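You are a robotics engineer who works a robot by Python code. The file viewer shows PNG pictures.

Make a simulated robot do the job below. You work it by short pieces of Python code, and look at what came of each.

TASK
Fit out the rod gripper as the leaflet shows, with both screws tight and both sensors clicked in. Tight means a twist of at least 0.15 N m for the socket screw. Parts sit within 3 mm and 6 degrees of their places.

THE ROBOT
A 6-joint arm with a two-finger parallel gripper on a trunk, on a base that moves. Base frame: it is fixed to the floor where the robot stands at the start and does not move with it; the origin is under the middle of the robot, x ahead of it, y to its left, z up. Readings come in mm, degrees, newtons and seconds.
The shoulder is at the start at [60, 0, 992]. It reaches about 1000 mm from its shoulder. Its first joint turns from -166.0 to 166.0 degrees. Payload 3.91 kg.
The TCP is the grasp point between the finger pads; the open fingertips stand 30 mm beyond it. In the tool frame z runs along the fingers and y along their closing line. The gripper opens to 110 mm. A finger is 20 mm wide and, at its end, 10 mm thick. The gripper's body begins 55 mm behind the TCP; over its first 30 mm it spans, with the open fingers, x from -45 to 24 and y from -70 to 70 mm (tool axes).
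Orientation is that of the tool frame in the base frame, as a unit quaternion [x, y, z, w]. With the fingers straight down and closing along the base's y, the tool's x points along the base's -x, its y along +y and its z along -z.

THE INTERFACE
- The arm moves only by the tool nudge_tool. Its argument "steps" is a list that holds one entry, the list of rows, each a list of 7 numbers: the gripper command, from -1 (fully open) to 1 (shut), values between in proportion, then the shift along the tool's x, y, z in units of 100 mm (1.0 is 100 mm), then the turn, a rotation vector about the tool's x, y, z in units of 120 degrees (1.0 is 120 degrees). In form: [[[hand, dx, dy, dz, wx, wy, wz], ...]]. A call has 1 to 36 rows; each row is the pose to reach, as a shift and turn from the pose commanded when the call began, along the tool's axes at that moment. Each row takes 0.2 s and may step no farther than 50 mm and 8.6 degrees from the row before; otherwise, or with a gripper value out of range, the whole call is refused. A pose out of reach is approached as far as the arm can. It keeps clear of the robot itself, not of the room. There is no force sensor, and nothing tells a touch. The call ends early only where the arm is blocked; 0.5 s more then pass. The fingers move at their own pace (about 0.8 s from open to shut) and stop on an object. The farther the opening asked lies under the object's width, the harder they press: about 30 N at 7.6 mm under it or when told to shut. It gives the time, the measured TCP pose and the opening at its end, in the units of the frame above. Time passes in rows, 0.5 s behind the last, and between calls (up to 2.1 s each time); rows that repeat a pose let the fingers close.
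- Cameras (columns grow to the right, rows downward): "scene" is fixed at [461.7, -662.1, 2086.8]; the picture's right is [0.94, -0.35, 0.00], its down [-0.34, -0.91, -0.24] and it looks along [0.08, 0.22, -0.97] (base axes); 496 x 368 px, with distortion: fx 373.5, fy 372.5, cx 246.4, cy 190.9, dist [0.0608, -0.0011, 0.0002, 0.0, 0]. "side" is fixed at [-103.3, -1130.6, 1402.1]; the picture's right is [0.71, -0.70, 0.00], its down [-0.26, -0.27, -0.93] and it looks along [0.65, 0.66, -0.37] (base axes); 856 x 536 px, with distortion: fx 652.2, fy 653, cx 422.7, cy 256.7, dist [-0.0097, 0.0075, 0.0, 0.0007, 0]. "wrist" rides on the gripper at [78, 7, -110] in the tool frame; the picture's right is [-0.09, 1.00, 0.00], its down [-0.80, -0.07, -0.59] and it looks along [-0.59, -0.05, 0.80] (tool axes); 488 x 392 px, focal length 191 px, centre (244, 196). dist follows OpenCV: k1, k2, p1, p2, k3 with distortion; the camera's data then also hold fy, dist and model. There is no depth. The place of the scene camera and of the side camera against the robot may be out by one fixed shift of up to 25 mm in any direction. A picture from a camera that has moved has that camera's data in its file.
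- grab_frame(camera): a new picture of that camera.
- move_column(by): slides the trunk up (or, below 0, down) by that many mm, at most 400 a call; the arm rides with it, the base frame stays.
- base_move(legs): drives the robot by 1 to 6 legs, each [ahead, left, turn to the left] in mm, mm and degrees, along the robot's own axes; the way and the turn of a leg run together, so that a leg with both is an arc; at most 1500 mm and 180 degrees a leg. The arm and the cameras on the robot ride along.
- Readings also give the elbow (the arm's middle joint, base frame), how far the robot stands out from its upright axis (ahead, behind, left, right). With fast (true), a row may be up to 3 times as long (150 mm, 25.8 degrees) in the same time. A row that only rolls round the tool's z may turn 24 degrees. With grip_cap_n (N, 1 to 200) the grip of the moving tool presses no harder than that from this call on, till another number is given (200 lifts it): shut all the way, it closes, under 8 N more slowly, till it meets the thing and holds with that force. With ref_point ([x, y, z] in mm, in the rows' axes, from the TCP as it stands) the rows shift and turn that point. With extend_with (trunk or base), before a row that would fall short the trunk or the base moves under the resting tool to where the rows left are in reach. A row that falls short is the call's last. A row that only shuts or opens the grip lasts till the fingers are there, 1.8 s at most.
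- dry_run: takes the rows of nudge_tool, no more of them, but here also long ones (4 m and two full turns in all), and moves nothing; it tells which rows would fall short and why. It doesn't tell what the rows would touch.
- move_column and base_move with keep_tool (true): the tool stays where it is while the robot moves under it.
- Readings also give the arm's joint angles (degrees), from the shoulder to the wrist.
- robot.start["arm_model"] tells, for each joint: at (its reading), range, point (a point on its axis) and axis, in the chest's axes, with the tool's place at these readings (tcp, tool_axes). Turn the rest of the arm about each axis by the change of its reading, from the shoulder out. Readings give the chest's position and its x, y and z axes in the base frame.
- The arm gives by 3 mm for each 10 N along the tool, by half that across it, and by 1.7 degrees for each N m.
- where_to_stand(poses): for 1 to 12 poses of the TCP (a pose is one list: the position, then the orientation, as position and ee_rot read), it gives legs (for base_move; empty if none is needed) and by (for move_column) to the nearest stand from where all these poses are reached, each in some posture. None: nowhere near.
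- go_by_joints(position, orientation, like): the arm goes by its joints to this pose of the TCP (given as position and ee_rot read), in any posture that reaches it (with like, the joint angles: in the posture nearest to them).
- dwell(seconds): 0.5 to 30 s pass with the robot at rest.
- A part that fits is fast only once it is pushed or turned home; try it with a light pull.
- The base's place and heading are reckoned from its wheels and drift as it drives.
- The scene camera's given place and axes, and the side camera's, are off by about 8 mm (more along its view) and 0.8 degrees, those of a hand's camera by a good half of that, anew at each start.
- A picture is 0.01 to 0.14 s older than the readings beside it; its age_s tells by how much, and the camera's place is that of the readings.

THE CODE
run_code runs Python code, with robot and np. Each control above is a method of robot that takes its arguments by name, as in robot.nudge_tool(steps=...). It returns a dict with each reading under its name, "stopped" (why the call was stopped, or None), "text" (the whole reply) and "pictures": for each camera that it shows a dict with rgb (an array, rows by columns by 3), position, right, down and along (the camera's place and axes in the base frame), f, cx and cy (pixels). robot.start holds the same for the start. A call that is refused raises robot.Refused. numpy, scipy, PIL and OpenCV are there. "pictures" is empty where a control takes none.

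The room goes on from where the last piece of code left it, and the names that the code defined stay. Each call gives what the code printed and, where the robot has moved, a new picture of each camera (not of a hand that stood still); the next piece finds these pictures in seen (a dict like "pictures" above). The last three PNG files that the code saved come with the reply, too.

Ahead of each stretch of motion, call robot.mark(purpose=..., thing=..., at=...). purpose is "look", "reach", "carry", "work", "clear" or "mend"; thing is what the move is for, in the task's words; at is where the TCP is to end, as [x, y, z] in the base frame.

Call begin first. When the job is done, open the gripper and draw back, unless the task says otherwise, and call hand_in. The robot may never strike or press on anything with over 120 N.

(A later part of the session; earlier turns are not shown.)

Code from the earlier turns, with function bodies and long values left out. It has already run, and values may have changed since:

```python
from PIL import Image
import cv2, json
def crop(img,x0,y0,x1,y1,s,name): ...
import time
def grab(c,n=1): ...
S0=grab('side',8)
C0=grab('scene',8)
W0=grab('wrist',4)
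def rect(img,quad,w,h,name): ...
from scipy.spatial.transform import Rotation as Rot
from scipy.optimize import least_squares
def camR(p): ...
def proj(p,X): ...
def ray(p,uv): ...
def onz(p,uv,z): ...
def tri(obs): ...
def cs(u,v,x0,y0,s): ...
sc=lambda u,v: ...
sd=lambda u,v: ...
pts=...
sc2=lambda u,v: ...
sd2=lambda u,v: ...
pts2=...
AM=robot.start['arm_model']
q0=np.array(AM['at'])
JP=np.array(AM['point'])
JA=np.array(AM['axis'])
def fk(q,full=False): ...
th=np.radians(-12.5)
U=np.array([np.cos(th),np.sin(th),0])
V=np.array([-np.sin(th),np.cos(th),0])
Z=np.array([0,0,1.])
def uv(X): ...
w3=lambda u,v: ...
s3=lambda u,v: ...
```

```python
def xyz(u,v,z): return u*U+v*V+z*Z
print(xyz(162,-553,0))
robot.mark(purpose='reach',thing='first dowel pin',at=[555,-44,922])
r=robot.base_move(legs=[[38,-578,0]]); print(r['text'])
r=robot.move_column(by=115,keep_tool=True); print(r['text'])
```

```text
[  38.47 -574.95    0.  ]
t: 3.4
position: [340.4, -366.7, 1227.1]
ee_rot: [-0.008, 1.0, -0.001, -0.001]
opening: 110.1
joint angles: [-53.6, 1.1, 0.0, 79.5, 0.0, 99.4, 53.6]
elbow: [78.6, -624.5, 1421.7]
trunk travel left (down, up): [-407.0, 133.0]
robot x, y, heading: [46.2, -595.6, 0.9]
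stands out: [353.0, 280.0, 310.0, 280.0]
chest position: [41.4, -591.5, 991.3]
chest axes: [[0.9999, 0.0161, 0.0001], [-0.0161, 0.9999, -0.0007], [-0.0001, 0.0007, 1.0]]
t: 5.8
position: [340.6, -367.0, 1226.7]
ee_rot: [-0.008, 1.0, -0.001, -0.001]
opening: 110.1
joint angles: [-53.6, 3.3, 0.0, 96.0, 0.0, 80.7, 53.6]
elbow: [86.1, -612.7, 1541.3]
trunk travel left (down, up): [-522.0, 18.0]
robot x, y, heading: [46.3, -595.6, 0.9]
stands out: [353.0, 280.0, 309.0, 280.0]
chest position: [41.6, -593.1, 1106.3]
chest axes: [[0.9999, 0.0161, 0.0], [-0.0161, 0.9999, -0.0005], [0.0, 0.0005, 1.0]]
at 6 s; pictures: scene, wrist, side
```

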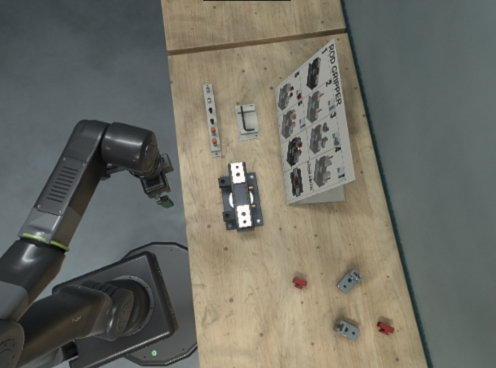

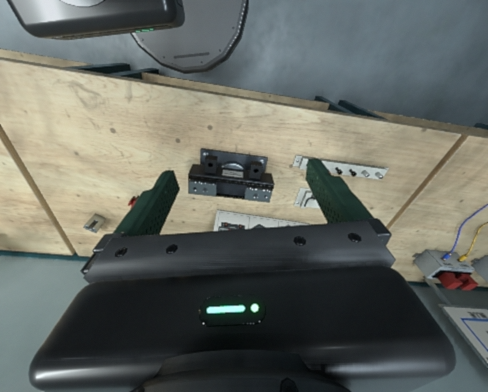

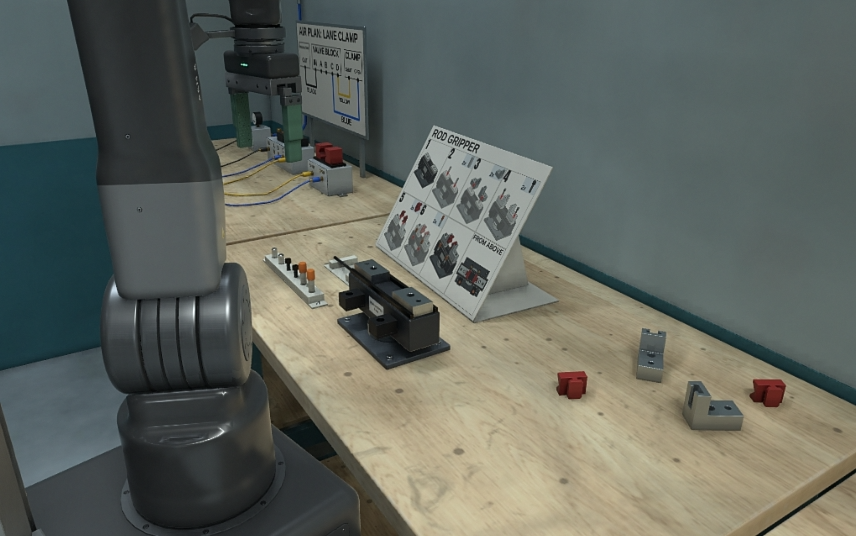

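```python
last=r
LOG=[]
def pose(r): return np.array(r['position'],float), Rot.from_quat(r['ee_rot']).as_matrix()
p0,R0=pose(robot.start)
CAM_t=R0.T@(W0['position']-p0); CAM_R=camR(W0)@R0   # rows: cam axes in tool frame
print(CAM_t,CAM_R.round(4).tolist())
def toolpose(w):
    R=camR(w).T@CAM_R; return np.array(w['position'])-R@CAM_t, R
VIEWS={}
def snap(name,n=4):
    w=grab('wrist',n); w['p'],w['R']=toolpose(w); w['open']=last['opening']; w['q']=last['joint angles']; VIEWS[name]=w; return w
W1=snap('w1'); print(W1['p'],Rot.from_matrix(W1['R']).as_quat().round(5).tolist(), last['position'],last['ee_rot'])
print({k:v for k,v in seen['wrist'].items() if k!='rgb'})
for k,(a,b) in pts.items():
    X=tri([(C0,a),(S0,b)])[0]; print(k,proj(W1,X))
crop(W1['rgb'],170,130,400,230,6,'a.png')
S1=grab('side',4)
crop(S1['rgb'],190,0,340,180,6,'b.png')
```

```text
[  77.5    7.7 -110. ] [[-0.0884, 0.9961, 0.0005], [-0.8004, -0.0707, -0.5952], [-0.5929, -0.0531, 0.8036]]
[ 341.78 -368.87 1226.08] [-0.00768, 0.99997, -0.00027, -0.00014] [340.6, -367.0, 1226.7] [-0.008, 1.0, -0.001, -0.001]
{'position': array([ 264.2, -362.3, 1336.1]), 'right': array([ 0.07,  1.  , -0.  ]), 'down': array([ 0.8 , -0.06,  0.6 ]), 'along': array([ 0.59, -0.04, -0.8 ]), 'f': 191.3, 'cx': 244.0, 'cy': 196.0, 'age_s': 0.038}
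L outer [[269.02 201.84]]
L inner [[259.15 200.82]]
R inner [[206.82 194.44]]
R outer [[196.89 192.95]]
sensL [[259.56 175.49]]
sensR [[212.68 169.3 ]]
boltFR [[206.08 158.51]]
plateFR [[201.72 152.48]]
plateBR [[201.96 190.29]]
s1top [[333.28 179.96]]
s2top [[317.87 178.03]]
scr1 [[360.16 179.89]]
scr2 [[345.75 178.07]]
pin1 [[387.21 182.86]]
pin2 [[373.25 180.75]]
keyend [[341.78 206.26]]
knot [[211.76 131.27]]
knot2 [[341.97 229.79]]
knot3 [[350.03 208.15]]
at 6 s; pictures: a.png, b.png
```

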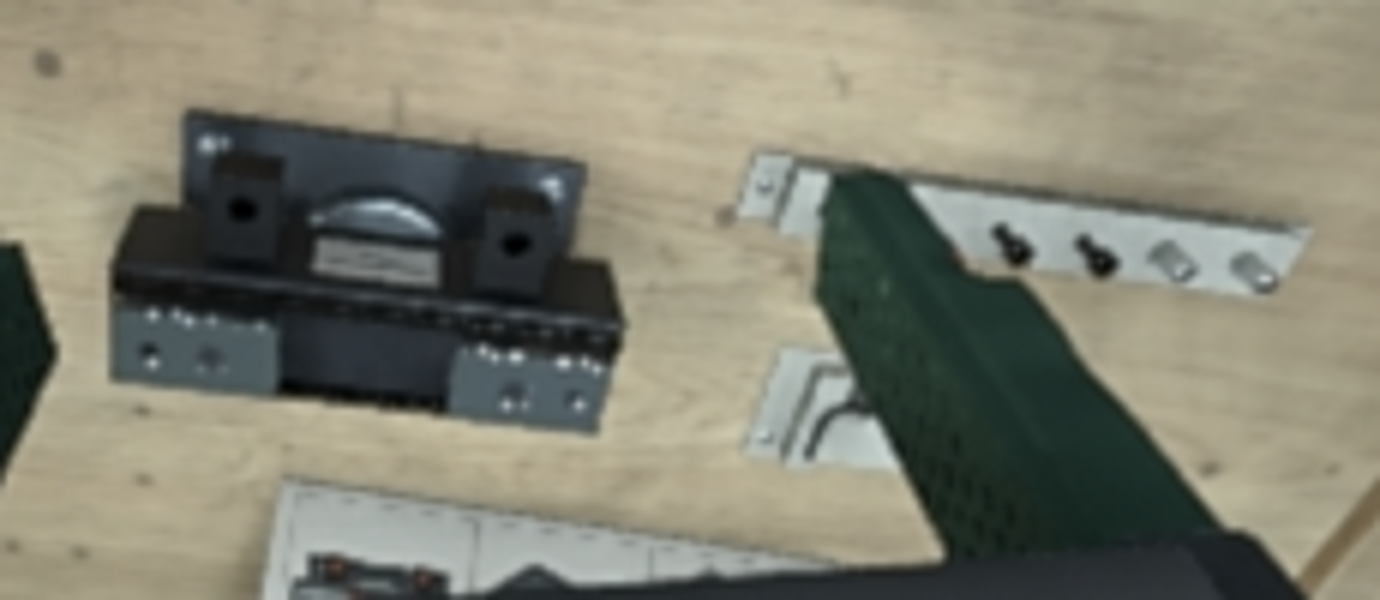

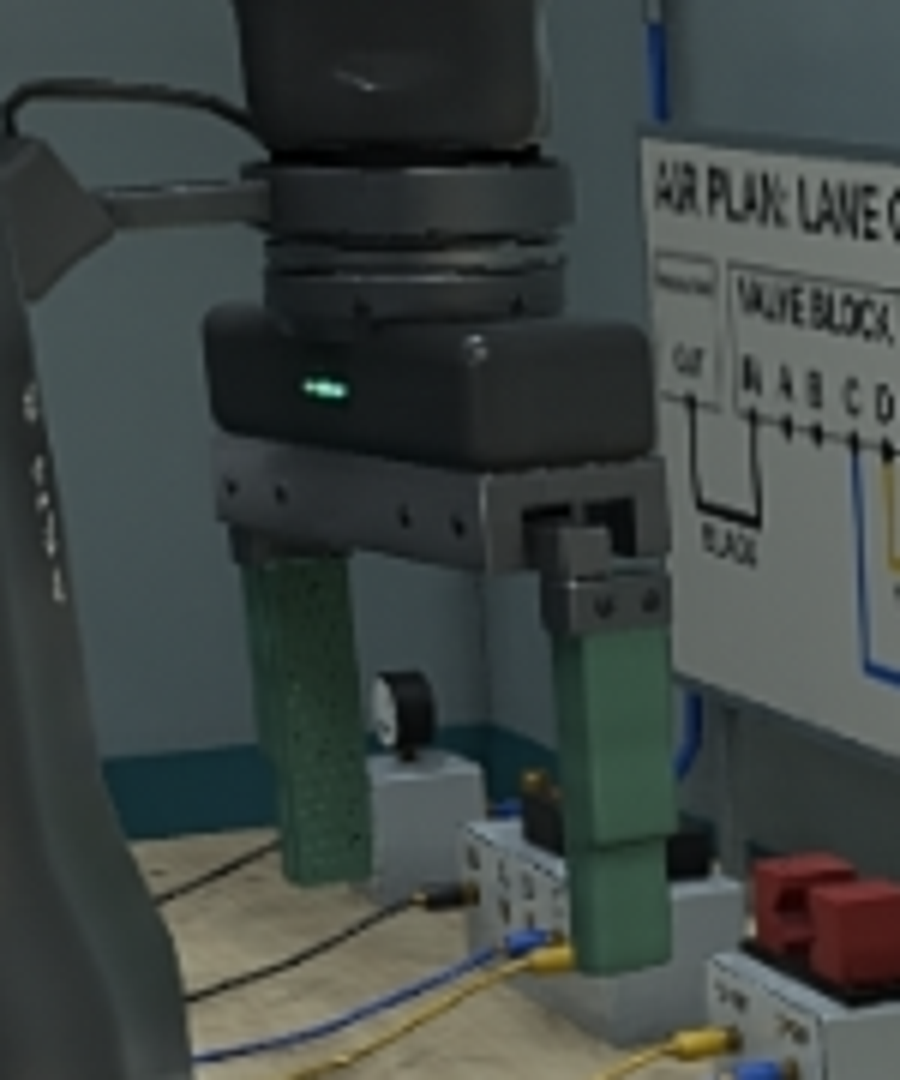

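```python
g=robot.grab_frame(camera='wrist'); print(g['text'], g.keys()); print({k:(v.tolist() if hasattr(v,'tolist') else v) for k,v in g['pictures']['wrist'].items() if k!='rgb'})
print({k:(v.tolist() if hasattr(v,'tolist') else v) for k,v in seen['wrist'].items() if k!='rgb'})
print({k:(v.tolist() if hasattr(v,'tolist') else v) for k,v in r.get('pictures',{}).items()})
def gam(img,g=0.6): return 255*(np.clip(img,0,255)/255.)**g
crop(gam(W1['rgb']),110,150,210,250,10,'a.png')
crop(gam(W1['rgb']),290,145,390,245,10,'b.png')
camT=dict(position=CAM_t,right=CAM_R[0],down=CAM_R[1],along=CAM_R[2],f=191.3,cx=244.,cy=196.)
for s in(-1,1):
    print(proj(camT,[[10,55*s,30],[-10,55*s,30],[10,65*s,30],[10,55*s,0],[-10,55*s,0]]))
```

```text
taken dict_keys(['stopped', 'text', 'taken', 'pictures'])
{'position': [264.2, -362.3, 1336.1], 'right': [0.0731, 0.9973, -0.0011], 'down': [0.8017, -0.0581, 0.5951], 'along': [0.5934, -0.0444, -0.8037], 'f': 191.3, 'cx': 244.0, 'cy': 196.0, 'age_s': 0.038}
{'position': [264.2, -362.3, 1336.1], 'right': [0.0731, 0.9973, -0.0011], 'down': [0.8017, -0.0581, 0.5951], 'along': [0.5934, -0.0444, -0.8037], 'f': 191.3, 'cx': 244.0, 'cy': 196.0, 'age_s': 0.038}
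{}
[[174.75 165.47]
 [181.67 185.89]
 [162.8  166.44]
 [162.06 185.82]
 [171.18 207.99]]
[[311.79 154.36]
 [308.92 176.33]
 [324.78 153.31]
 [324.75 173.53]
 [320.25 197.69]]
at 6 s; pictures: a.png, b.png
```

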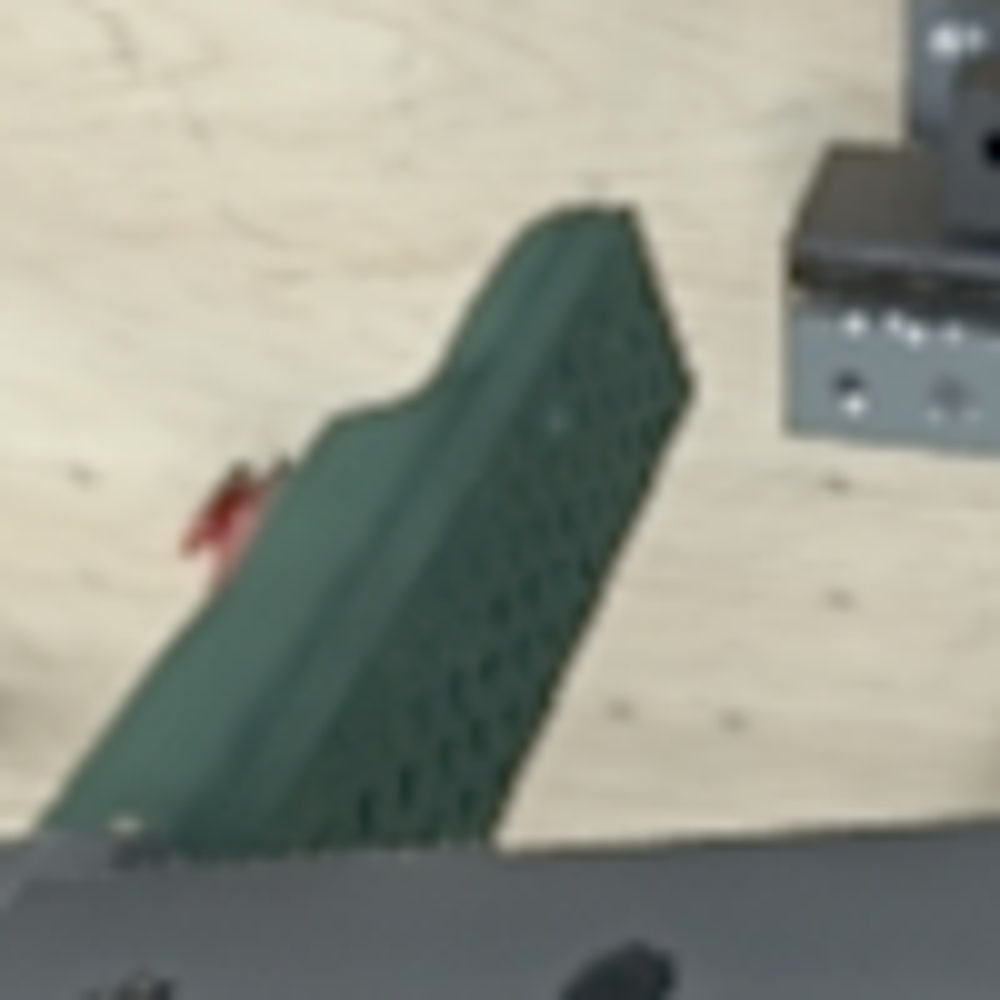

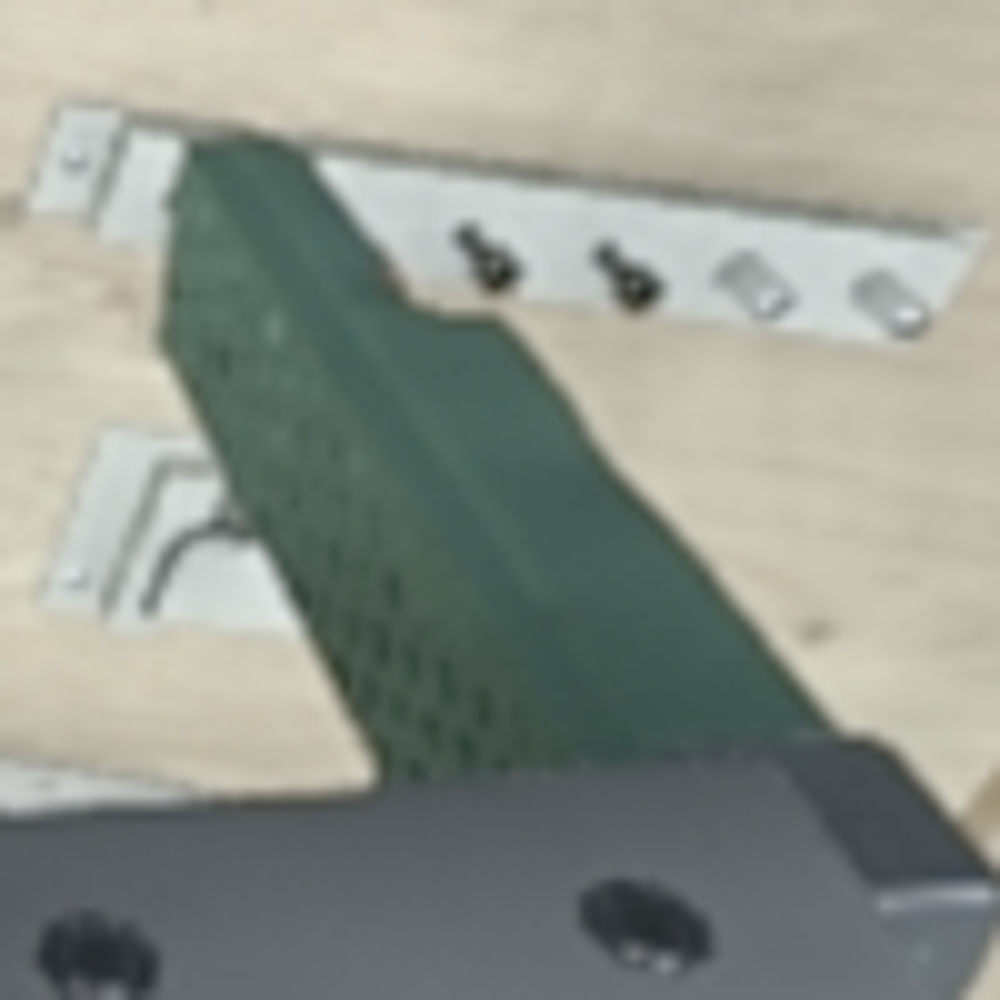

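```python
from scipy.spatial.transform import Slerp
from scipy.interpolate import CubicSpline, PchipInterpolator
B=np.array([U,V,Z]).T    # bench -> base
RD=np.diag([-1.,1,-1])
def Rz(a): return Rot.from_euler('z',a,degrees=True).as_matrix()
def RT(yaw,tilt=0,roll=0): return Rz(yaw)@RD@Rot.from_euler('y',tilt,degrees=True).as_matrix()@Rot.from_euler('x',roll,degrees=True).as_matrix()
cmd=dict(p=B.T@np.array([341.3,-368.2,1226.4]),R=RT(12.5+0.88),o=110.)
def gval(o): return float(np.clip(1-o/55.,-1,1))
def rows_of(P_,R_,O_):
    out=[]
    for p,R,o in zip(P_,R_,O_):
        d=cmd['R'].T@(p-cmd['p'])/100; w=Rot.from_matrix(cmd['R'].T@R).as_rotvec(degrees=True)/120
        out.append([gval(o)]+[float(x) for x in d]+[float(x) for x in w])
    return out
def meas(r):
    p,R=pose(r); return B.T@p, B.T@R
def yawof(R): return np.degrees(np.arctan2(-R[1,0],-R[0,0]))
def send(P_,R_,O_,dry=False,**kw):
    global last
    rows=rows_of(P_,R_,O_)
    if dry:
        r=robot.dry_run(steps=[rows]); print(len(rows),r['text']); return r
    r=robot.nudge_tool(steps=[rows],**kw); last=r
    cmd.update(p=np.array(P_[-1],float),R=R_[-1],o=O_[-1])
    p,R=meas(r); e=Rot.from_matrix(R@cmd['R'].T).as_rotvec(degrees=True)
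    LOG.append((dict(cmd),r['text']))
    print(f"n={len(rows)} t={r['t']} cmd={cmd['p']} meas-cmd={p-cmd['p']} rot={e} open={r['opening']} q={r['joint angles']} stop={r['stopped']}")
    if r['stopped']: print(r['text'])
    return r
def path(wps,step=42,astep=7.5,rollstep=20,minrows=1,ease=True):
    """wps: list of (p,R,opening) ; smooth path through them"""
    ps=[cmd['p']]+[np.array(w[0],float) for w in wps]
    Rs=[cmd['R']]
    os_=[cmd['o']]
    for w in wps:
        Rs.append(w[1] if len(w)>1 and w[1] is not None else Rs[-1]); os_.append(w[2] if len(w)>2 and w[2] is not None else os_[-1])
    s=[0]
    for i in range(len(wps)):
        a=np.degrees(Rot.from_matrix(Rs[i].T@Rs[i+1]).magnitude())
        s.append(s[-1]+max(np.linalg.norm(ps[i+1]-ps[i])/step,a/astep,1e-3))
    s=np.array(s); fp=PchipInterpolator(s,np.array(ps)); fr=Slerp(s,Rot.from_matrix(np.array(Rs)))
    n=max(minrows,int(np.ceil(s[-1])))
    while True:
        if ease and n>=3:
            w=np.ones(n); w[0]=.55; w[-1]=.4
            if n>=6: w[-2]=.8
        else: w=np.ones(n)
        t=np.minimum(np.cumsum(w)/w.sum()*s[-1],s[-1])
        P_=fp(t); R_=fr(t); 
        dp=np.linalg.norm(np.diff(np.vstack([ps[0],P_]),axis=0),axis=1).max()
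        RR=Rot.concatenate([Rot.from_matrix(Rs[0]),R_]); da=np.degrees((RR[:-1].inv()*RR[1:]).magnitude()).max()
        if dp<=min(49,step*1.15) and da<=8.4: break
        n+=1
    return list(P_),list(R_.as_matrix()),list(np.interp(t,s,os_))
def go(wps,dry=False,hold=0,cap=None,**kw):
    P_,R_,O_=path(wps,**kw)
    P_+=[P_[-1]]*hold; R_+=[R_[-1]]*hold; O_+=[O_[-1]]*hold
    return send(P_,R_,O_,dry=dry,**({'grip_cap_n':cap} if cap else {}))
w6=lambda u,v:cs(u,v,170,130,6)
camC=dict(W1); 
for k,a,z in [('pin2',(1181,269),906),('pin1',(1262,279),906),('Linner',(513,396),970),('Rinner',(209,358),970)]:
    print(k,uv(onz(W1,w6(*a)+np.array([2.,-2.5]),z)))
go([((520,20,1060),RT(0),26),((540,74,985),RT(0),26)],dry=True)
```

```text
pin2 [529.29  52.34 906.  ]
pin1 [528.81  89.22 906.  ]
Linner [ 591.48 -228.76  970.  ]
Rinner [ 590.79 -347.29  970.  ]
12 every row is in reach
at 6 s; pictures: scene, wrist, side
```

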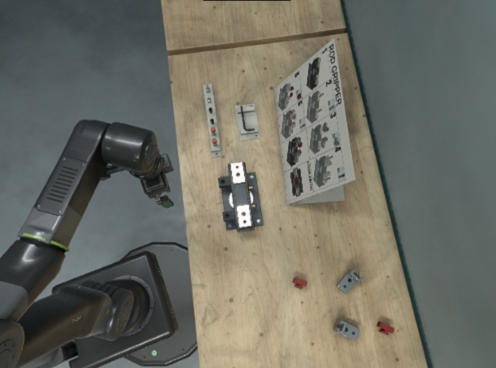

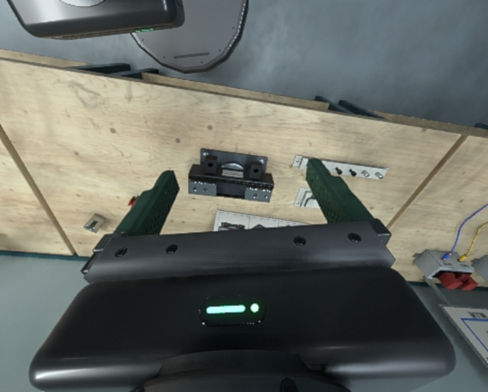

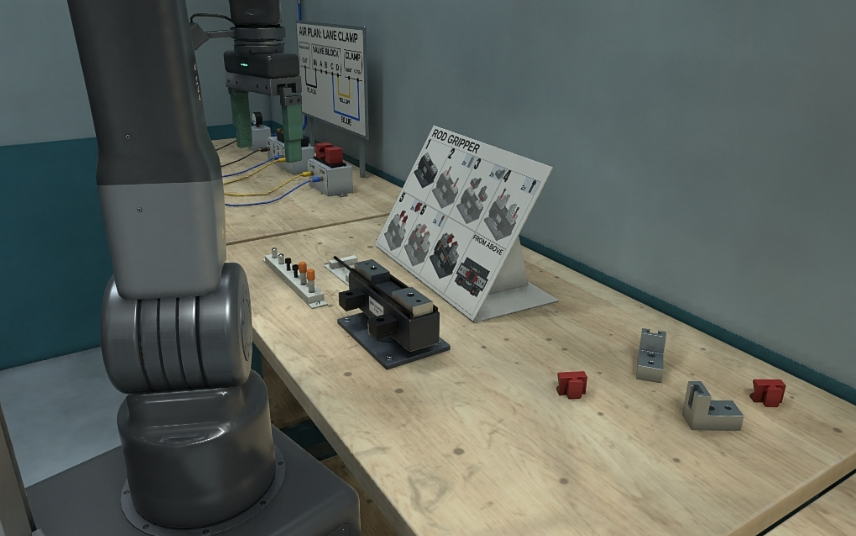

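```python
robot.mark(purpose='reach',thing='first dowel pin',at=xyz(538,68,905).tolist())
go([((522,10,1055),RT(0),28),((537,66,985),RT(0),28)])
W2=snap('w2')
print(uv(W2['p']))
crop(W2['rgb'],0,0,488,260,3,'a.png')
```

```text
n=12 t=9.3 cmd=[537.  66. 985.] meas-cmd=[-2.12 -0.38 -0.4 ] rot=[-0.37  0.19  0.1 ] open=27.7 q=[-55.6, 62.9, 0.0, 44.6, 0.0, 72.7, 68.9] stop=None
[534.18  63.93 984.02]
at 9 s; pictures: scene, wrist, side, a.png
```

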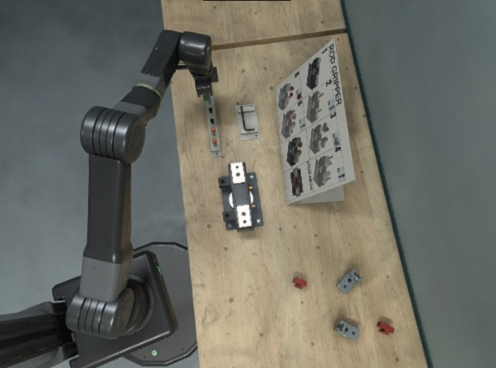

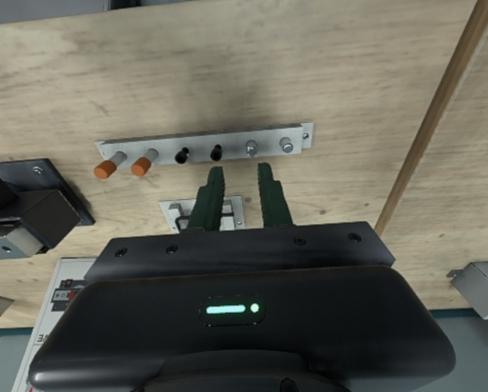

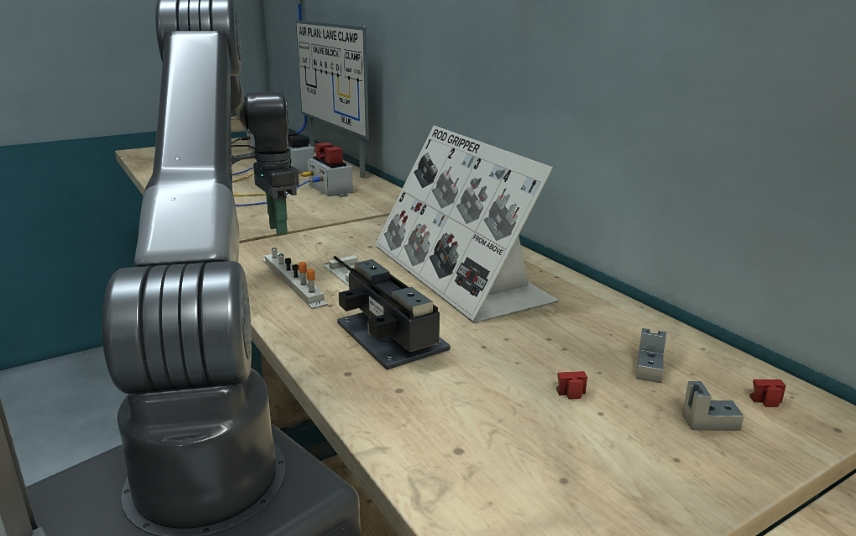

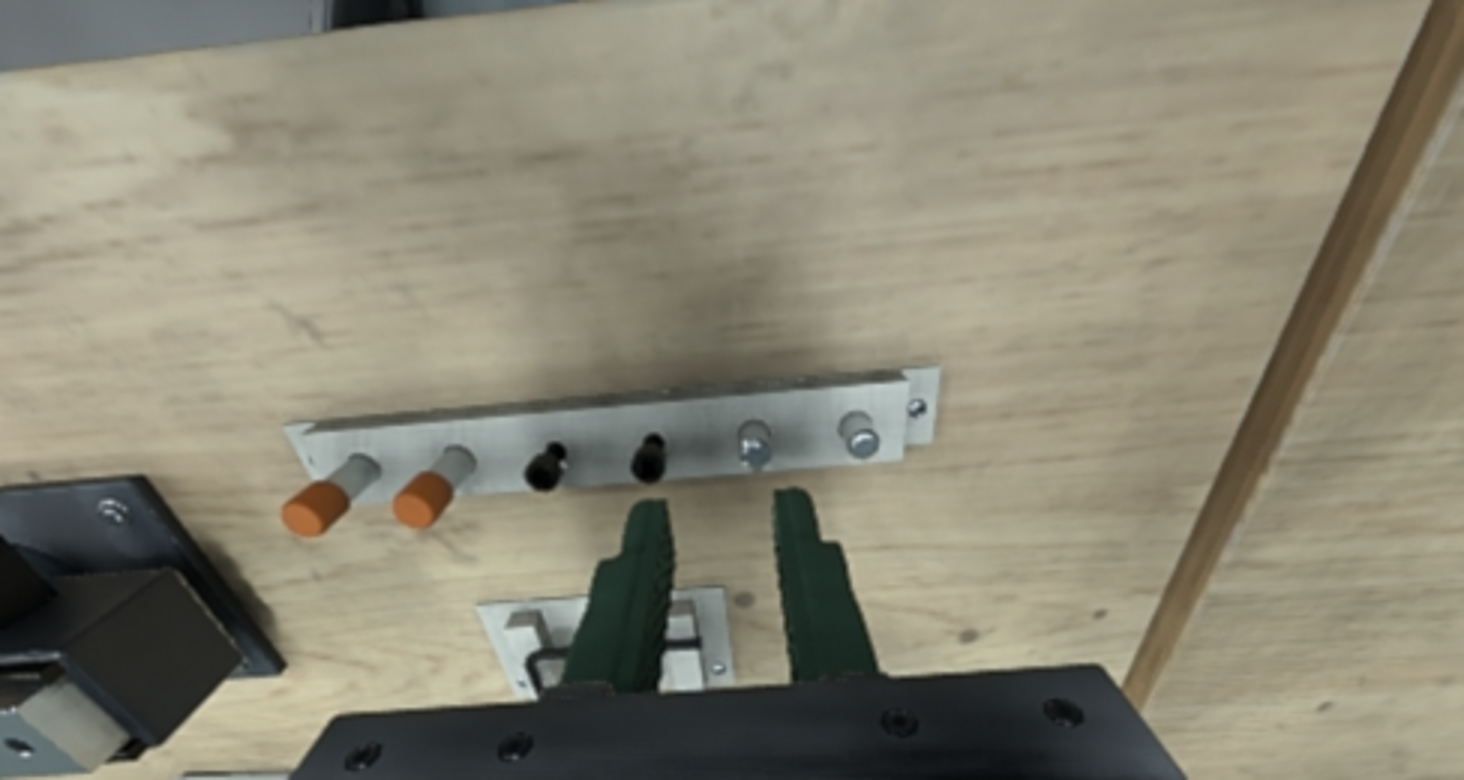

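```python
def tobench(p):
    q=dict(p); q['position']=B.T@np.array(p['position'],float)
    for k in('right','down','along'): q[k]=B.T@np.array(p[k],float)
    return q
def ortho(p,z,u0,u1,v0,v1,res=1.,img=None,interp=cv2.INTER_CUBIC):
    uu=np.arange(u0,u1,res); vv=np.arange(v0,v1,res)
    G=np.stack(np.meshgrid(uu,vv,indexing='ij'),-1).reshape(-1,2); X=np.c_[G,np.full(len(G),z)]
    m=proj(p,X); dep=(X-p['position'])@camR(p)[2]; m[dep<10]=-100
    m=m.reshape(len(uu),len(vv),2).astype(np.float32)
    return cv2.remap((p['rgb'] if img is None else img).astype(np.float32),m[...,0],m[...,1],interp,borderValue=0)
def save(a,n): Image.fromarray(np.clip(a,0,255).astype(np.uint8)).save(n)
bW0,bW1,bW2,bS,bC=[tobench(p) for p in (W0,W1,W2,S0,C0)]
w3=lambda u,v:cs(u,v,0,0,3)
for k,a,b in [('pin2',(1181,269),(757,455)),('pin1',(1262,279),(864,443)),('scr1',(1102,264),(648,467)),('scr2',(1016,253),(542,474)),('corner',(756,151),(284,426)),('corner2',(1312,229),(941,366)),('plate',(585,163),(146,476)),('Lout',(575,399),(19,746))]:
    print(k,*tri([(bW1,w6(*a)),(bW2,w3(*b))]))
save(np.vstack([ortho(bW1,855,400,780,-600,300,.7),ortho(bW2,855,400,780,-600,300,.7)]),'a.png')
save(np.vstack([ortho(bS,870,400,780,-600,300,.7),ortho(bC,870,400,780,-600,300,.7)]),'b.png')
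crop(W2['rgb'],170,115,320,205,9,'c.png')
```

```text
pin2 [549.11  72.21 879.9 ] [array([-0.01,  0.02]), array([-0.  , -0.05])]
pin1 [549.79 114.82 876.22] [array([ 0.06, -0.16]), array([-0.01,  0.4 ])]
scr1 [547.81  29.8  887.35] [array([ 0.05, -0.16]), array([0.03, 0.39])]
scr2 [547.06 -11.58 888.68] [array([ 0.08, -0.3 ]), array([0.08, 0.7 ])]
corner [ 530.11 -128.68  856.2 ] [array([ 0.09, -0.3 ]), array([0.13, 0.66])]
corner2 [533.58 151.32 844.59] [array([ 0.43, -0.69]), array([-0.39,  1.8 ])]
plate [ 546.78 -203.36  856.71] [array([ 0.05, -0.27]), array([0.14, 0.54])]
Lout [ 604.8  -204.97  959.78] [array([0.  , 0.09]), array([-0.04, -0.21])]
at 9 s; pictures: a.png, b.png, c.png
```

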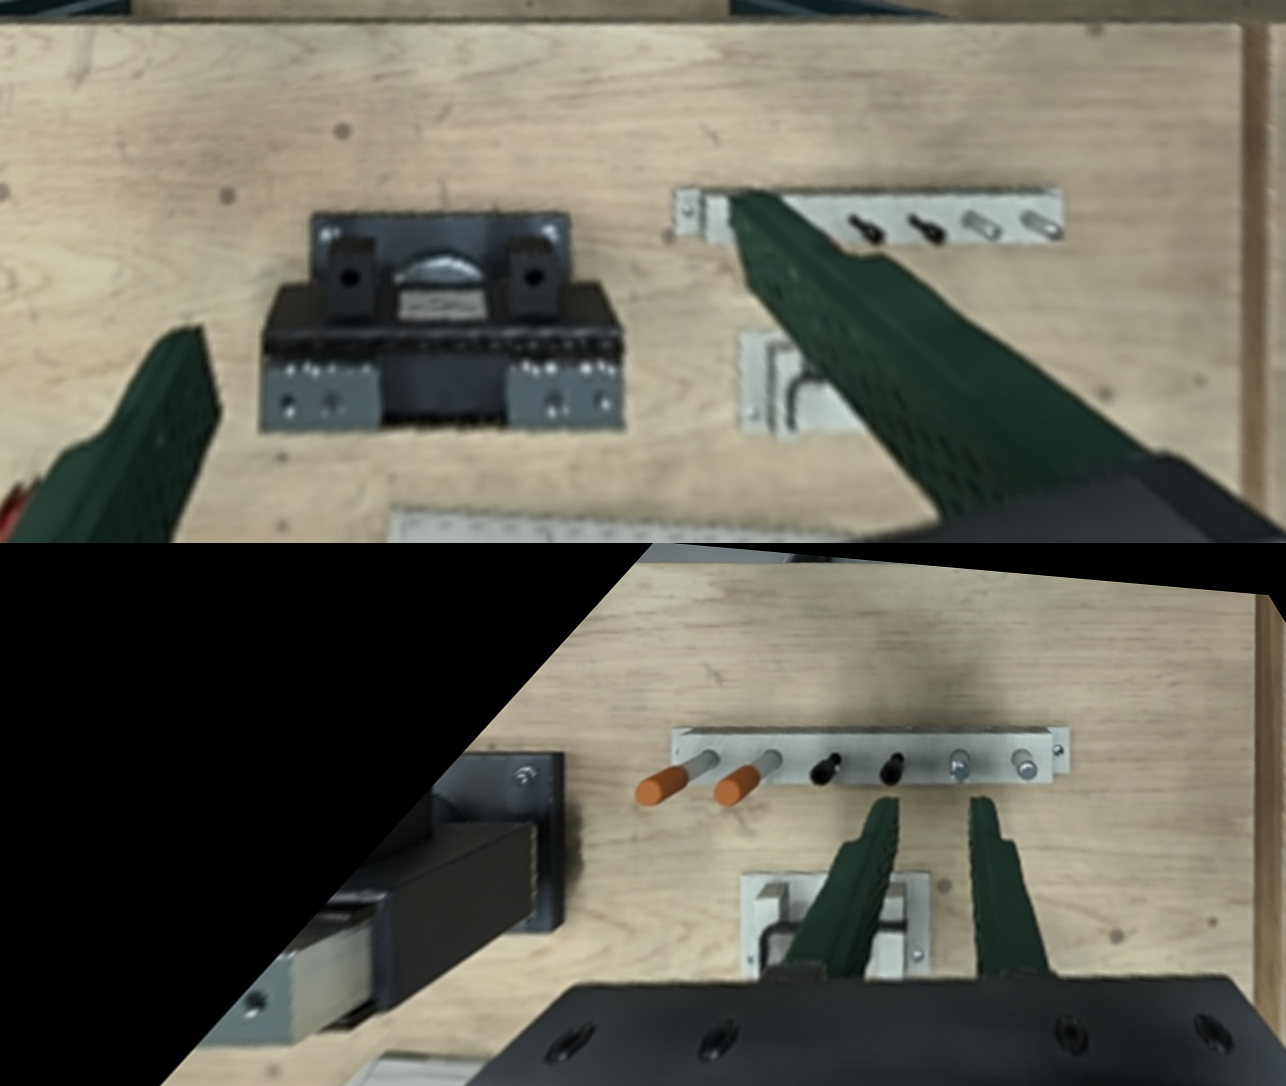

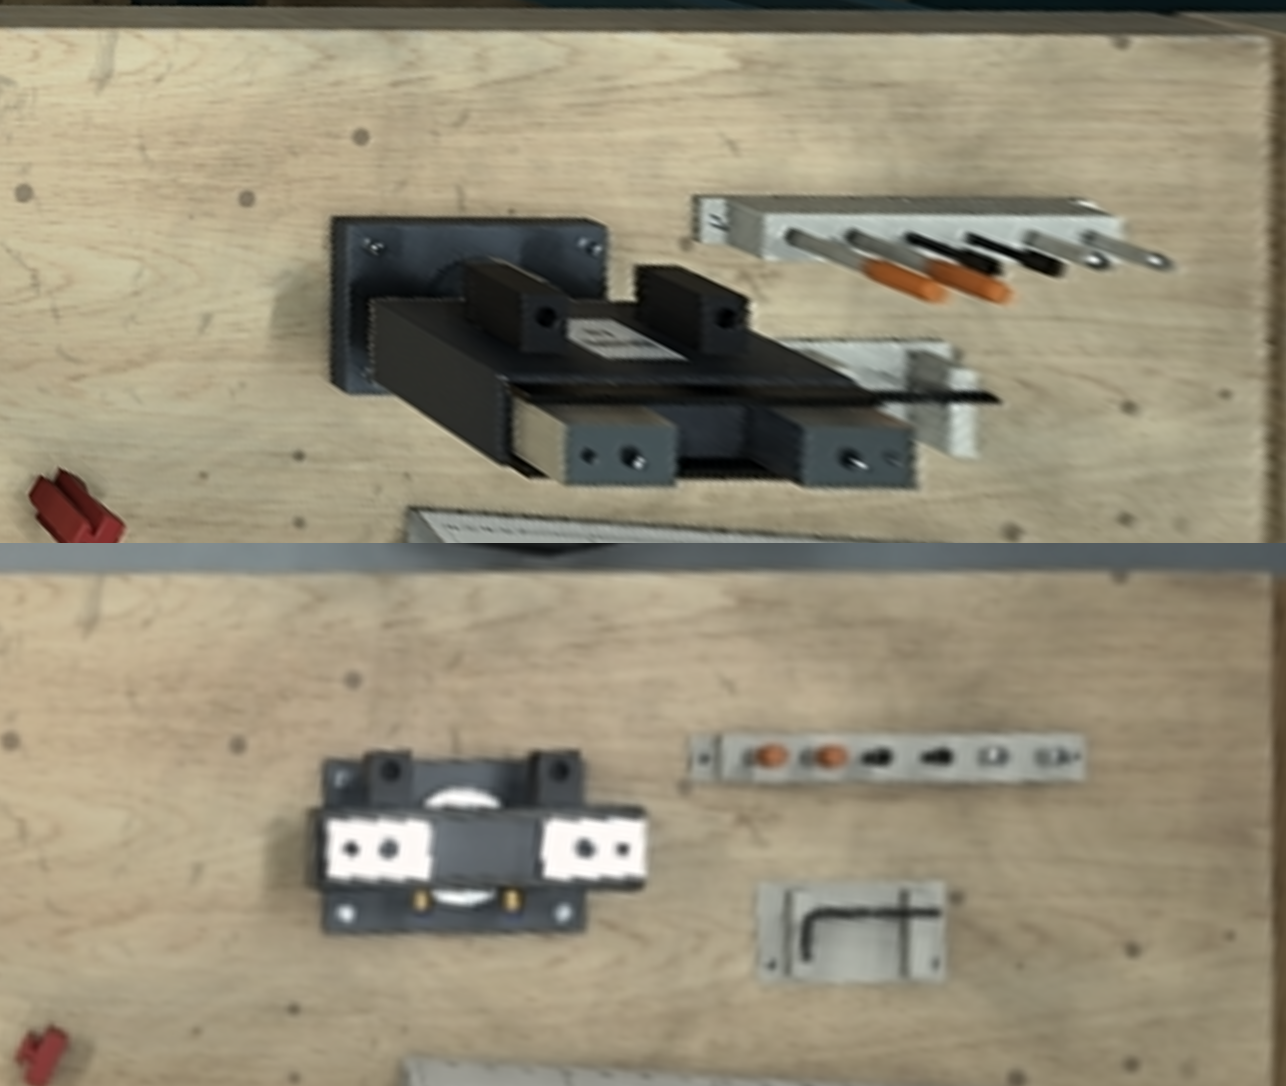

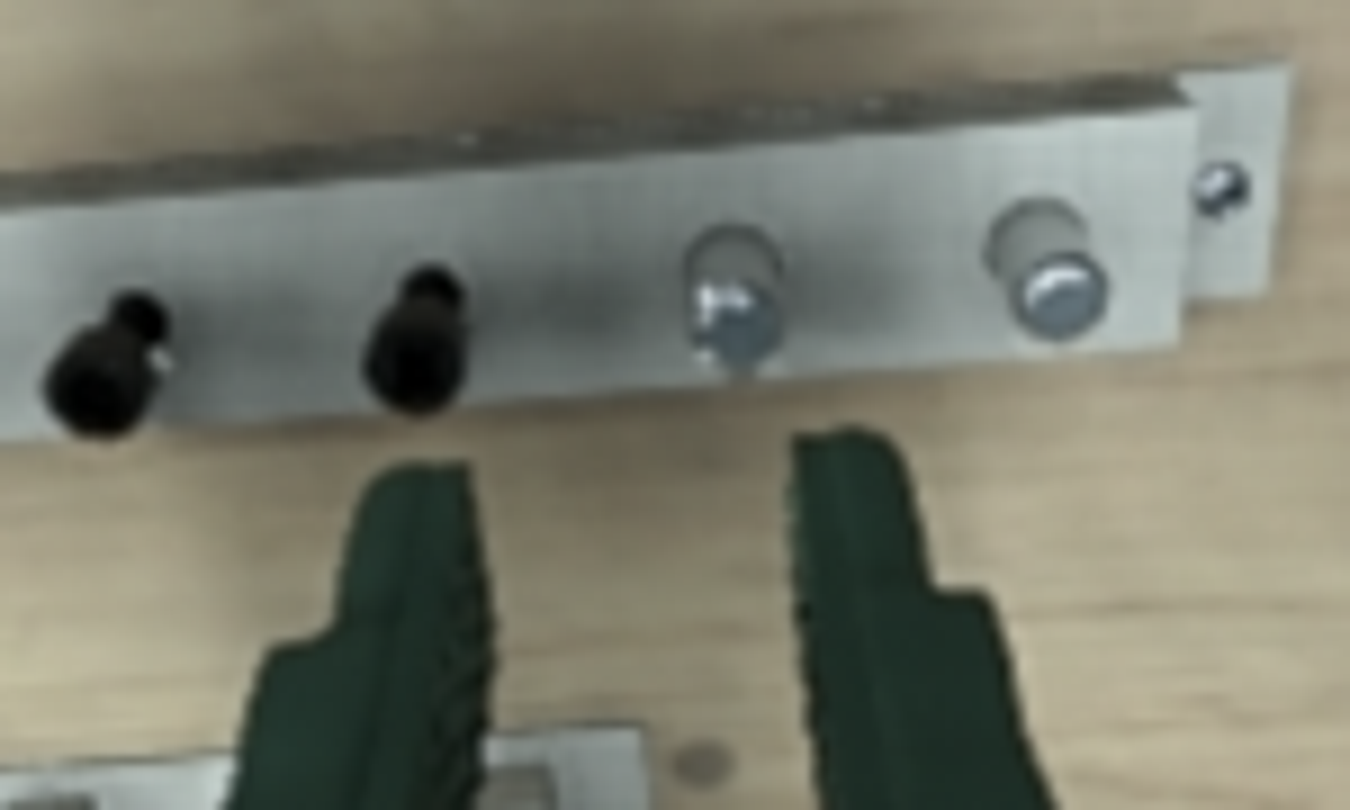

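```python
from scipy import ndimage as ndi
from scipy.sparse import lil_matrix
def rv(w): return Rot.from_rotvec(np.radians(w)).as_matrix()
CAL=dict(he=np.zeros(6),intr=np.zeros(4),zt=np.array([855.]),side=np.zeros(6),scene=np.zeros(6))
VW={}   # name -> dict(rgb,p,R (reported, bench), d (6 correction))
def addview(name,w):
    VW[name]=dict(rgb=w['rgb'],p=B.T@w['p'],R=B.T@w['R'],d=np.zeros(6),open=w['open'],cmd=dict(cmd),meas=meas(last))
addview('w1',W1); addview('w2',W2)
FIX={'side':bS,'scene':bC}
def tooltrue(n,d=None):
    v=VW[n]; d=v['d'] if d is None else d
    return v['p']+d[:3], rv(d[3:])@v['R']
def wcam(p,R,he=None,intr=None):
    he=CAL['he'] if he is None else he; it=CAL['intr'] if intr is None else intr
    Rc=CAM_R@rv(he[3:]).T@R.T
    return dict(position=p+R@(CAM_t+he[:3]),Rc=Rc,right=Rc[0],down=Rc[1],along=Rc[2],f=191.3+it[0],cx=243.5+it[1],cy=195.5+it[2],dist=np.array([it[3],0,0,0,0]))
def cam(n):
    if n in FIX:
        d=CAL[n]; c=dict(FIX[n]); Rc=camR(FIX[n])@rv(d[3:]).T
        c.update(position=c['position']+d[:3],Rc=Rc,right=Rc[0],down=Rc[1],along=Rc[2]); return c
    c=wcam(*tooltrue(n)); c['rgb']=VW[n]['rgb']; return c
def camR(p):
    if 'Rc' in p: return p['Rc']
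    R=np.array([p['right'],p['down'],p['along']],float); U_,_,Vt=np.linalg.svd(R); return U_@Vt
def rays(p,uv_):
    uv_=np.atleast_2d(uv_); xd=(uv_[:,0]-p['cx'])/p['f']; yd=(uv_[:,1]-p['cy'])/p.get('fy',p['f']); x,y=xd,yd
    if 'dist' in p:
        k1,k2,p1,p2,k3=p['dist']
        for _ in range(5):
            r2=x*x+y*y; k=1+k1*r2+k2*r2**2
            x,y=(xd-2*p1*x*y-p2*(r2+2*x*x))/k,(yd-p1*(r2+2*y*y)-2*p2*x*y)/k
    return np.c_[x,y,np.ones(len(x))]@camR(p)
def onzs(p,uv_,z):
    d=rays(p,uv_); return p['position']+d*((z-p['position'][2])/d[:,2])[:,None]
def woodmask(img):
    a=cv2.GaussianBlur(img.astype(np.float32),(0,0),.7); R,G,Bc=a[...,0],a[...,1],a[...,2]
    s=(R-Bc)/(R+1)
    m=(s>.10)&(s<.42)&(R>70)&(G>.80*R)&(G<1.03*R)
    m=ndi.binary_closing(m,iterations=1); m=ndi.binary_erosion(m,iterations=3,border_value=0)
    return m
EXT=(425,1040,-900,272)
def tex(n,sig,z=None):
    c=cam(n); z=CAL['zt'][0] if z is None else z
    g=np.log(np.maximum(c['rgb'].mean(-1),5)); m=woodmask(c['rgb']).astype(np.float32)
    if n not in FIX: m[226:]=m[226:]*((np.arange(488)<25)|(np.arange(488)>462))[None]
    G=ortho(c,z,*EXT,img=g); M=(ortho(c,z,*EXT,img=m,interp=cv2.INTER_LINEAR)>.99).astype(np.float32)
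    nb=lambda s:cv2.GaussianBlur(G*M,(0,0),s)/np.maximum(cv2.GaussianBlur(M,(0,0),s),1e-3)
    return (nb(sig)-nb(sig*2+4))*M,M
def match(a,b,sig=1.5,srch=4,ps=40,minc=.6):
    A,MA=tex(a,sig); Bb,MB=tex(b,sig); z=CAL['zt'][0]; out=[]; h=ps//2
    gy,gx=np.gradient(A); M=MA*MB
    for i in range(h+srch+2,A.shape[0]-h-srch-2,ps*2//3):
        for j in range(h+srch+2,A.shape[1]-h-srch-2,ps*2//3):
            sl=np.s_[i-h:i+h,j-h:j+h]
            if M[sl].mean()<.9: continue
            T=A[sl]; 
            cc=cv2.matchTemplate(Bb[i-h-srch:i+h+srch,j-h-srch:j+h+srch],T,cv2.TM_CCOEFF_NORMED)
            k=np.unravel_index(cc.argmax(),cc.shape)
            if cc.max()<minc or min(k)==0 or max(k)==2*srch: continue
            d=np.array(k,float)-srch; w=M[sl].ravel()>0
            J=np.c_[gy[sl].ravel(),gx[sl].ravel()][w]; t=T.ravel()[w]
            for _ in range(6):
                Wp=cv2.getRectSubPix(Bb,(ps,ps),(j-.5+d[1],i-.5+d[0])).ravel()[w]
                co=np.linalg.lstsq(np.c_[t,np.ones(len(t)),J],Wp,rcond=None)[0]; d-=np.clip(co[2:]/co[0],-1,1)
            if np.abs(d-(np.array(k)-srch)).max()>1.5: continue
            res=(Wp-np.c_[t,np.ones(len(t)),J]@co)/co[0]
            cov=np.linalg.inv(J.T@J)*res.var()*(4*np.pi*sig**2+8)+np.eye(2)*(0.04*sig)**2
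            Xa=np.array([EXT[0]+i-.5,EXT[2]+j-.5,z]); Xb=Xa+[d[0],d[1],0]
            out.append((proj(cam(a),Xa)[0],proj(cam(b),Xb)[0],np.linalg.cholesky(np.linalg.inv(cov)).T,d))
    if not out: return None
    return dict(a=np.array([o[0] for o in out]),b=np.array([o[1] for o in out]),L=np.array([o[2] for o in out]),d=np.array([o[3] for o in out]))
MT={}; OBS={}; PT={}; FOBS=[]
def ob(name,view,px,s=.35): OBS.setdefault(name,{})[view]=(np.array(px,float),s)
FP=dict(hw=np.array([9.]))
def resid(views,pts,pairs,glob):
    C={}; 
    def cc(n):
        if n not in C: C[n]=cam(n)
        return C[n]
    r=[]; z=CAL['zt'][0]
    for (a,b) in pairs:
        m=MT[(a,b)]; d=(onzs(cc(a),m['a'],z)-onzs(cc(b),m['b'],z))[:,:2]
        e=np.einsum('nij,nj->ni',m['L'],d).ravel(); r.append(np.sign(e)*np.sqrt(4*np.log1p(e*e/4)))
    for k in pts:
        for v,(px,s) in OBS[k].items(): r.append((proj(cc(v),PT[k])[0]-px)/s)
    for n in views: r.append(VW[n]['d']/np.array([.8,.8,.8,.1,.1,.1]))
    if glob:
        r.append(CAL['he']/np.array([3,3,3,.4,.4,.4])); r.append(CAL['intr']/np.array([.15,.4,.4,.001]))
        for n in FIX: r.append(CAL[n]/np.array([20,20,20,1,1,1]))
        ct=wcam(np.zeros(3),np.eye(3))
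        for (sx,y,zz),px,s in FOBS: r.append((proj(ct,[sx*FP['hw'][0],y,zz])[0]-px)/s)
        r.append((FP['hw']-9.3)/.7)
    return np.concatenate(r)
def BA(views=None,glob=True,pts=None,verbose=True):
    views=list(VW) if views is None else views
    if pts is None: pts=[k for k in OBS if len(OBS[k])>1] if glob else []
    for k in pts:
        if k not in PT: PT[k]=tri([(cam(v),o[0]) for v,o in OBS[k].items()])[0]
    pairs=[k for k in MT if glob or k[0] in views or k[1] in views]
    blocks=[VW[n]['d'] for n in views]+[PT[k] for k in pts]+([CAL[k] for k in CAL]+[FP['hw']] if glob else [])
    def setx(x):
        i=0
        for b in blocks: b[:]=x[i:i+len(b)]; i+=len(b)
    def f(x): setx(x); return resid(views,pts,pairs,glob)
    s=least_squares(f,np.concatenate(blocks),x_scale='jac',max_nfev=25,diff_step=None); setx(s.x)
    sd_=np.sqrt(np.diag(np.linalg.pinv(s.jac.T@s.jac)))
    if verbose:
        print('rms',np.sqrt(np.mean(s.fun**2)),len(s.fun)); i=0
        for nme,b in zip(list(views)+list(pts)+(list(CAL)+['hw'] if glob else []),blocks):
            print(nme,b,'+-',sd_[i:i+len(b)]); i+=len(b)
    return s
c9=lambda u,v:cs(u,v,170,115,9)
for k,a,b in [('pin2',(1181,269),(757,455)),('pin1',(1262,279),(864,443)),('scr1',(1102,264),(648,467)),('scr2',(1016,253),(542,474)),('corner',(756,151),(284,426)),('corner2',(1312,229),(941,366)),('plate',(585,163),(146,476)),('Lout',(575,399),(19,746))]:
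    ob(k,'w1',w6(*a),.6); ob(k,'w2',w3(*b),.6)
for k,kk in [('pin2','pin2'),('pin1','pin1'),('scr1','scr1'),('scr2','scr2'),('Lout','L outer')]:
    ob(k,'scene',pts[kk][0],.6); ob(k,'side',pts[kk][1],.8)
for k,kk,a in [('Lin','L inner',(513,396)),('Rin','R inner',(209,358)),('Rout','R outer',(149,355)),('sensL','sensL',(515,243)),('sensR','sensR',(242,208)),('knot','knot',None)]:
    ob(k,'scene',pts[kk][0],.4); ob(k,'side',pts[kk][1],.4)
    if a: ob(k,'w1',w6(*a),.4)
ob('knot','w1',onzs and proj(bW1,[400+131*.7,-600+342.5*.7,855])[0],.3)
FOBS=[((1,-55.05,30),np.array([173.0,170.0]),.5),((-1,-55.05,30),np.array([179.0,188.0]),.5),((1,55.05,30),np.array([308.5,159.0]),.5),((-1,55.05,30),np.array([305.5,178.5]),.5),
      ((1,-13.85,30),c9(470,462),.5),((1,13.85,30),c9(792,433),.5)]
t0=time.time(); BA(); print(time.time()-t0)
for it in range(2):
    for a,b,sig in [('w1','w2',2),('w1','side',2),('w2','side',2),('side','scene',2.5),('w1','scene',2.5)]:
        m=match(a,b,sig,srch=8 if it==0 else 4); 
        if m: MT[(a,b)]=m; print(a,b,len(m['a']),np.median(np.abs(m['d']),0))
    BA(verbose=it==1)
print(time.time()-t0)
```

```text
rms 0.42170189962422894 135
w1 [-0.12  0.13  0.21  0.04  0.01  0.01] +- [0.77 0.79 0.78 0.1  0.1  0.09]
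w2 [ 0.15 -0.12 -0.18 -0.   -0.    0.01] +- [0.77 0.79 0.78 0.1  0.1  0.09]
pin2 [542.36  75.2  888.72] +- [1.66 1.11 3.29]
pin1 [541.81 115.52 887.64] +- [1.86 1.41 3.83]
scr1 [541.82  34.45 893.99] +- [1.5  1.12 2.8 ]
scr2 [541.51  -5.64 894.23] +- [1.38 1.28 2.43]
corner [ 526.65 -121.57  857.79] +- [1.41 1.93 2.28]
corner2 [525.42 151.15 856.62] +- [2.14 2.39 5.95]
plate [ 543.9  -195.97  856.52] +- [1.55 2.15 2.13]
Lout [ 602.33 -199.    958.15] +- [1.35 1.82 1.53]
Lin [ 602.7  -223.81  959.41] +- [1.78 1.64 2.3 ]
Rin [ 602.88 -347.27  959.42] +- [2.08 1.71 2.66]
Rout [ 603.47 -370.61  958.63] +- [2.15 1.75 2.76]
sensL [ 552.43 -230.27  924.9 ] +- [1.64 1.62 2.51]
sensR [ 552.5  -340.57  925.72] +- [1.9  1.7  2.91]
knot [ 487.8  -353.44  855.66] +- [1.88 1.8  3.66]
he [ 2.79  0.09  0.64 -0.58  0.05 -0.27] +- [0.72 0.74 0.65 0.22 0.26 0.18]
intr [-0.02 -0.09  0.01 -0.  ] +- [0.15 0.4  0.39 0.  ]
zt [45381.05] +- [0.]
side [ -9.7  -11.26   4.53  -0.88  -0.11   0.32] +- [9.87 9.59 8.71 0.43 0.7  0.28]
scene [ -6.62   2.99 -26.85  -0.11   0.12   0.02] +- [11.48  8.44  8.04  0.46  0.58  0.33]
hw [9.13] +- [0.2]
1.0056979656219482
code13:107: RuntimeWarning: invalid value encountered in sqrt
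  sd_=np.sqrt(np.diag(np.linalg.pinv(s.jac.T@s.jac)))
rms 0.421701899622128 135
w1 [-0.12  0.13  0.21  0.04  0.01  0.01] +- [0.77 0.79 0.78 0.1  0.1  0.09]
w2 [ 0.15 -0.12 -0.18 -0.   -0.    0.01] +- [0.77 0.79 0.78 0.1  0.1  0.09]
pin2 [542.36  75.2  888.72] +- [1.66 1.11 3.29]
pin1 [541.81 115.52 887.64] +- [1.86 1.41 3.83]
scr1 [541.82  34.45 893.99] +- [1.5  1.12 2.8 ]
scr2 [541.51  -5.64 894.23] +- [1.38 1.28 2.43]
corner [ 526.65 -121.57  857.79] +- [1.41 1.93 2.28]
corner2 [525.42 151.15 856.62] +- [2.14 2.39 5.95]
plate [ 543.9  -195.97  856.52] +- [1.55 2.15 2.13]
Lout [ 602.33 -199.    958.15] +- [1.35 1.82 1.53]
Lin [ 602.7  -223.81  959.41] +- [1.78 1.64 2.3 ]
Rin [ 602.88 -347.27  959.42] +- [2.08 1.71 2.66]
Rout [ 603.47 -370.61  958.63] +- [2.15 1.75 2.76]
sensL [ 552.43 -230.27  924.9 ] +- [1.64 1.62 2.51]
sensR [ 552.5  -340.57  925.72] +- [1.9  1.7  2.91]
knot [ 487.8  -353.44  855.66] +- [1.88 1.8  3.66]
he [ 2.79  0.09  0.64 -0.58  0.05 -0.27] +- [0.72 0.74 0.65 0.22 0.26 0.18]
intr [-0.02 -0.09  0.01 -0.  ] +- [0.15 0.4  0.39 0.  ]
zt [91172.98] +- [nan]
side [ -9.7  -11.26   4.53  -0.88  -0.11   0.32] +- [9.87 9.59 8.71 0.43 0.7  0.28]
scene [ -6.62   2.99 -26.85  -0.11   0.12   0.02] +- [11.48  8.44  8.04  0.46  0.58  0.33]
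hw [9.13] +- [0.2]
7.6773412227630615
at 9 s; pictures: none, as the robot has not moved
```

```python
_resid=resid
def resid(views,pts,pairs,glob):
    r=_resid(views,pts,pairs,glob)
    return np.r_[r,(CAL['zt']-855)/10] if glob else r
CAL['zt'][0]=855
t0=time.time()
for it in range(2):
    for a,b,sig in [('w1','w2',2),('w1','side',2),('w2','side',2),('side','scene',2.5),('w1','scene',2.5)]:
        m=match(a,b,sig,srch=8 if it==0 else 4); 
        if m: MT[(a,b)]=m; print(a,b,len(m['a']),np.median(np.abs(m['d']),0))
    BA(verbose=it==1)
print(time.time()-t0)
save(np.vstack([128+tex(n,1.5)[0][:400]*2000 for n in('w1','w2','side')]),'a.png')
```

```text
w1 w2 54 [0.6  0.46]
w1 side 221 [1.35 1.47]
w2 side 24 [1.14 4.32]
side scene 315 [1.47 2.26]
w1 scene 251 [0.56 1.1 ]
w1 w2 66 [0.13 0.13]
w1 side 255 [0.07 0.12]
w2 side 61 [0.11 0.2 ]
side scene 384 [0.1  0.17]
w1 scene 258 [0.13 0.21]
rms 0.6846166178199536 2184
w1 [ 0.02  1.   -0.49  0.02  0.    0.03] +- [0.71 0.73 0.64 0.07 0.07 0.07]
w2 [ 0.   -0.99  0.55  0.01 -0.02  0.  ] +- [0.71 0.74 0.64 0.07 0.07 0.07]
pin2 [540.98  74.11 892.94] +- [1.14 1.   1.73]
pin1 [540.15 113.64 892.47] +- [1.21 1.15 1.86]
scr1 [540.68  33.97 897.64] +- [1.07 0.92 1.6 ]
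scr2 [540.58  -5.67 897.48] +- [1.02 0.9  1.52]
corner [ 526.53 -121.36  859.57] +- [1.05 1.33 1.96]
corner2 [524.78 149.64 859.23] +- [1.55 1.8  3.66]
plate [ 543.79 -195.39  858.26] +- [1.11 1.54 1.83]
Lout [ 601.52 -197.99  959.86] +- [1.04 1.05 1.13]
Lin [ 601.8  -223.08  961.76] +- [1.1  1.11 1.31]
Rin [ 602.42 -345.68  960.71] +- [1.17 1.12 1.24]
Rout [ 603.07 -368.9   959.76] +- [1.19 1.14 1.23]
sensL [ 551.88 -229.55  927.49] +- [1.03 1.09 1.36]
sensR [ 552.33 -339.05  927.32] +- [1.09 1.1  1.3 ]
knot [ 488.01 -351.92  857.94] +- [1.02 1.03 1.39]
he [ 3.03  0.01  0.78 -0.62 -0.11 -0.35] +- [0.38 0.34 0.54 0.07 0.08 0.14]
intr [ 0.    0.1   0.21 -0.  ] +- [0.14 0.08 0.13 0.  ]
zt [857.4] +- [1.15]
side [-5.12 -9.76 -5.97 -0.32 -0.21  0.49] +- [2.56 2.7  0.94 0.   0.   0.13]
scene [ -8.23   2.64 -34.57   0.1    0.03   0.17] +- [1.37 1.29 2.27 0.02 0.02 0.13]
hw [9.13] +- [0.2]
14.604273557662964
at 9 s; pictures: a.png
```

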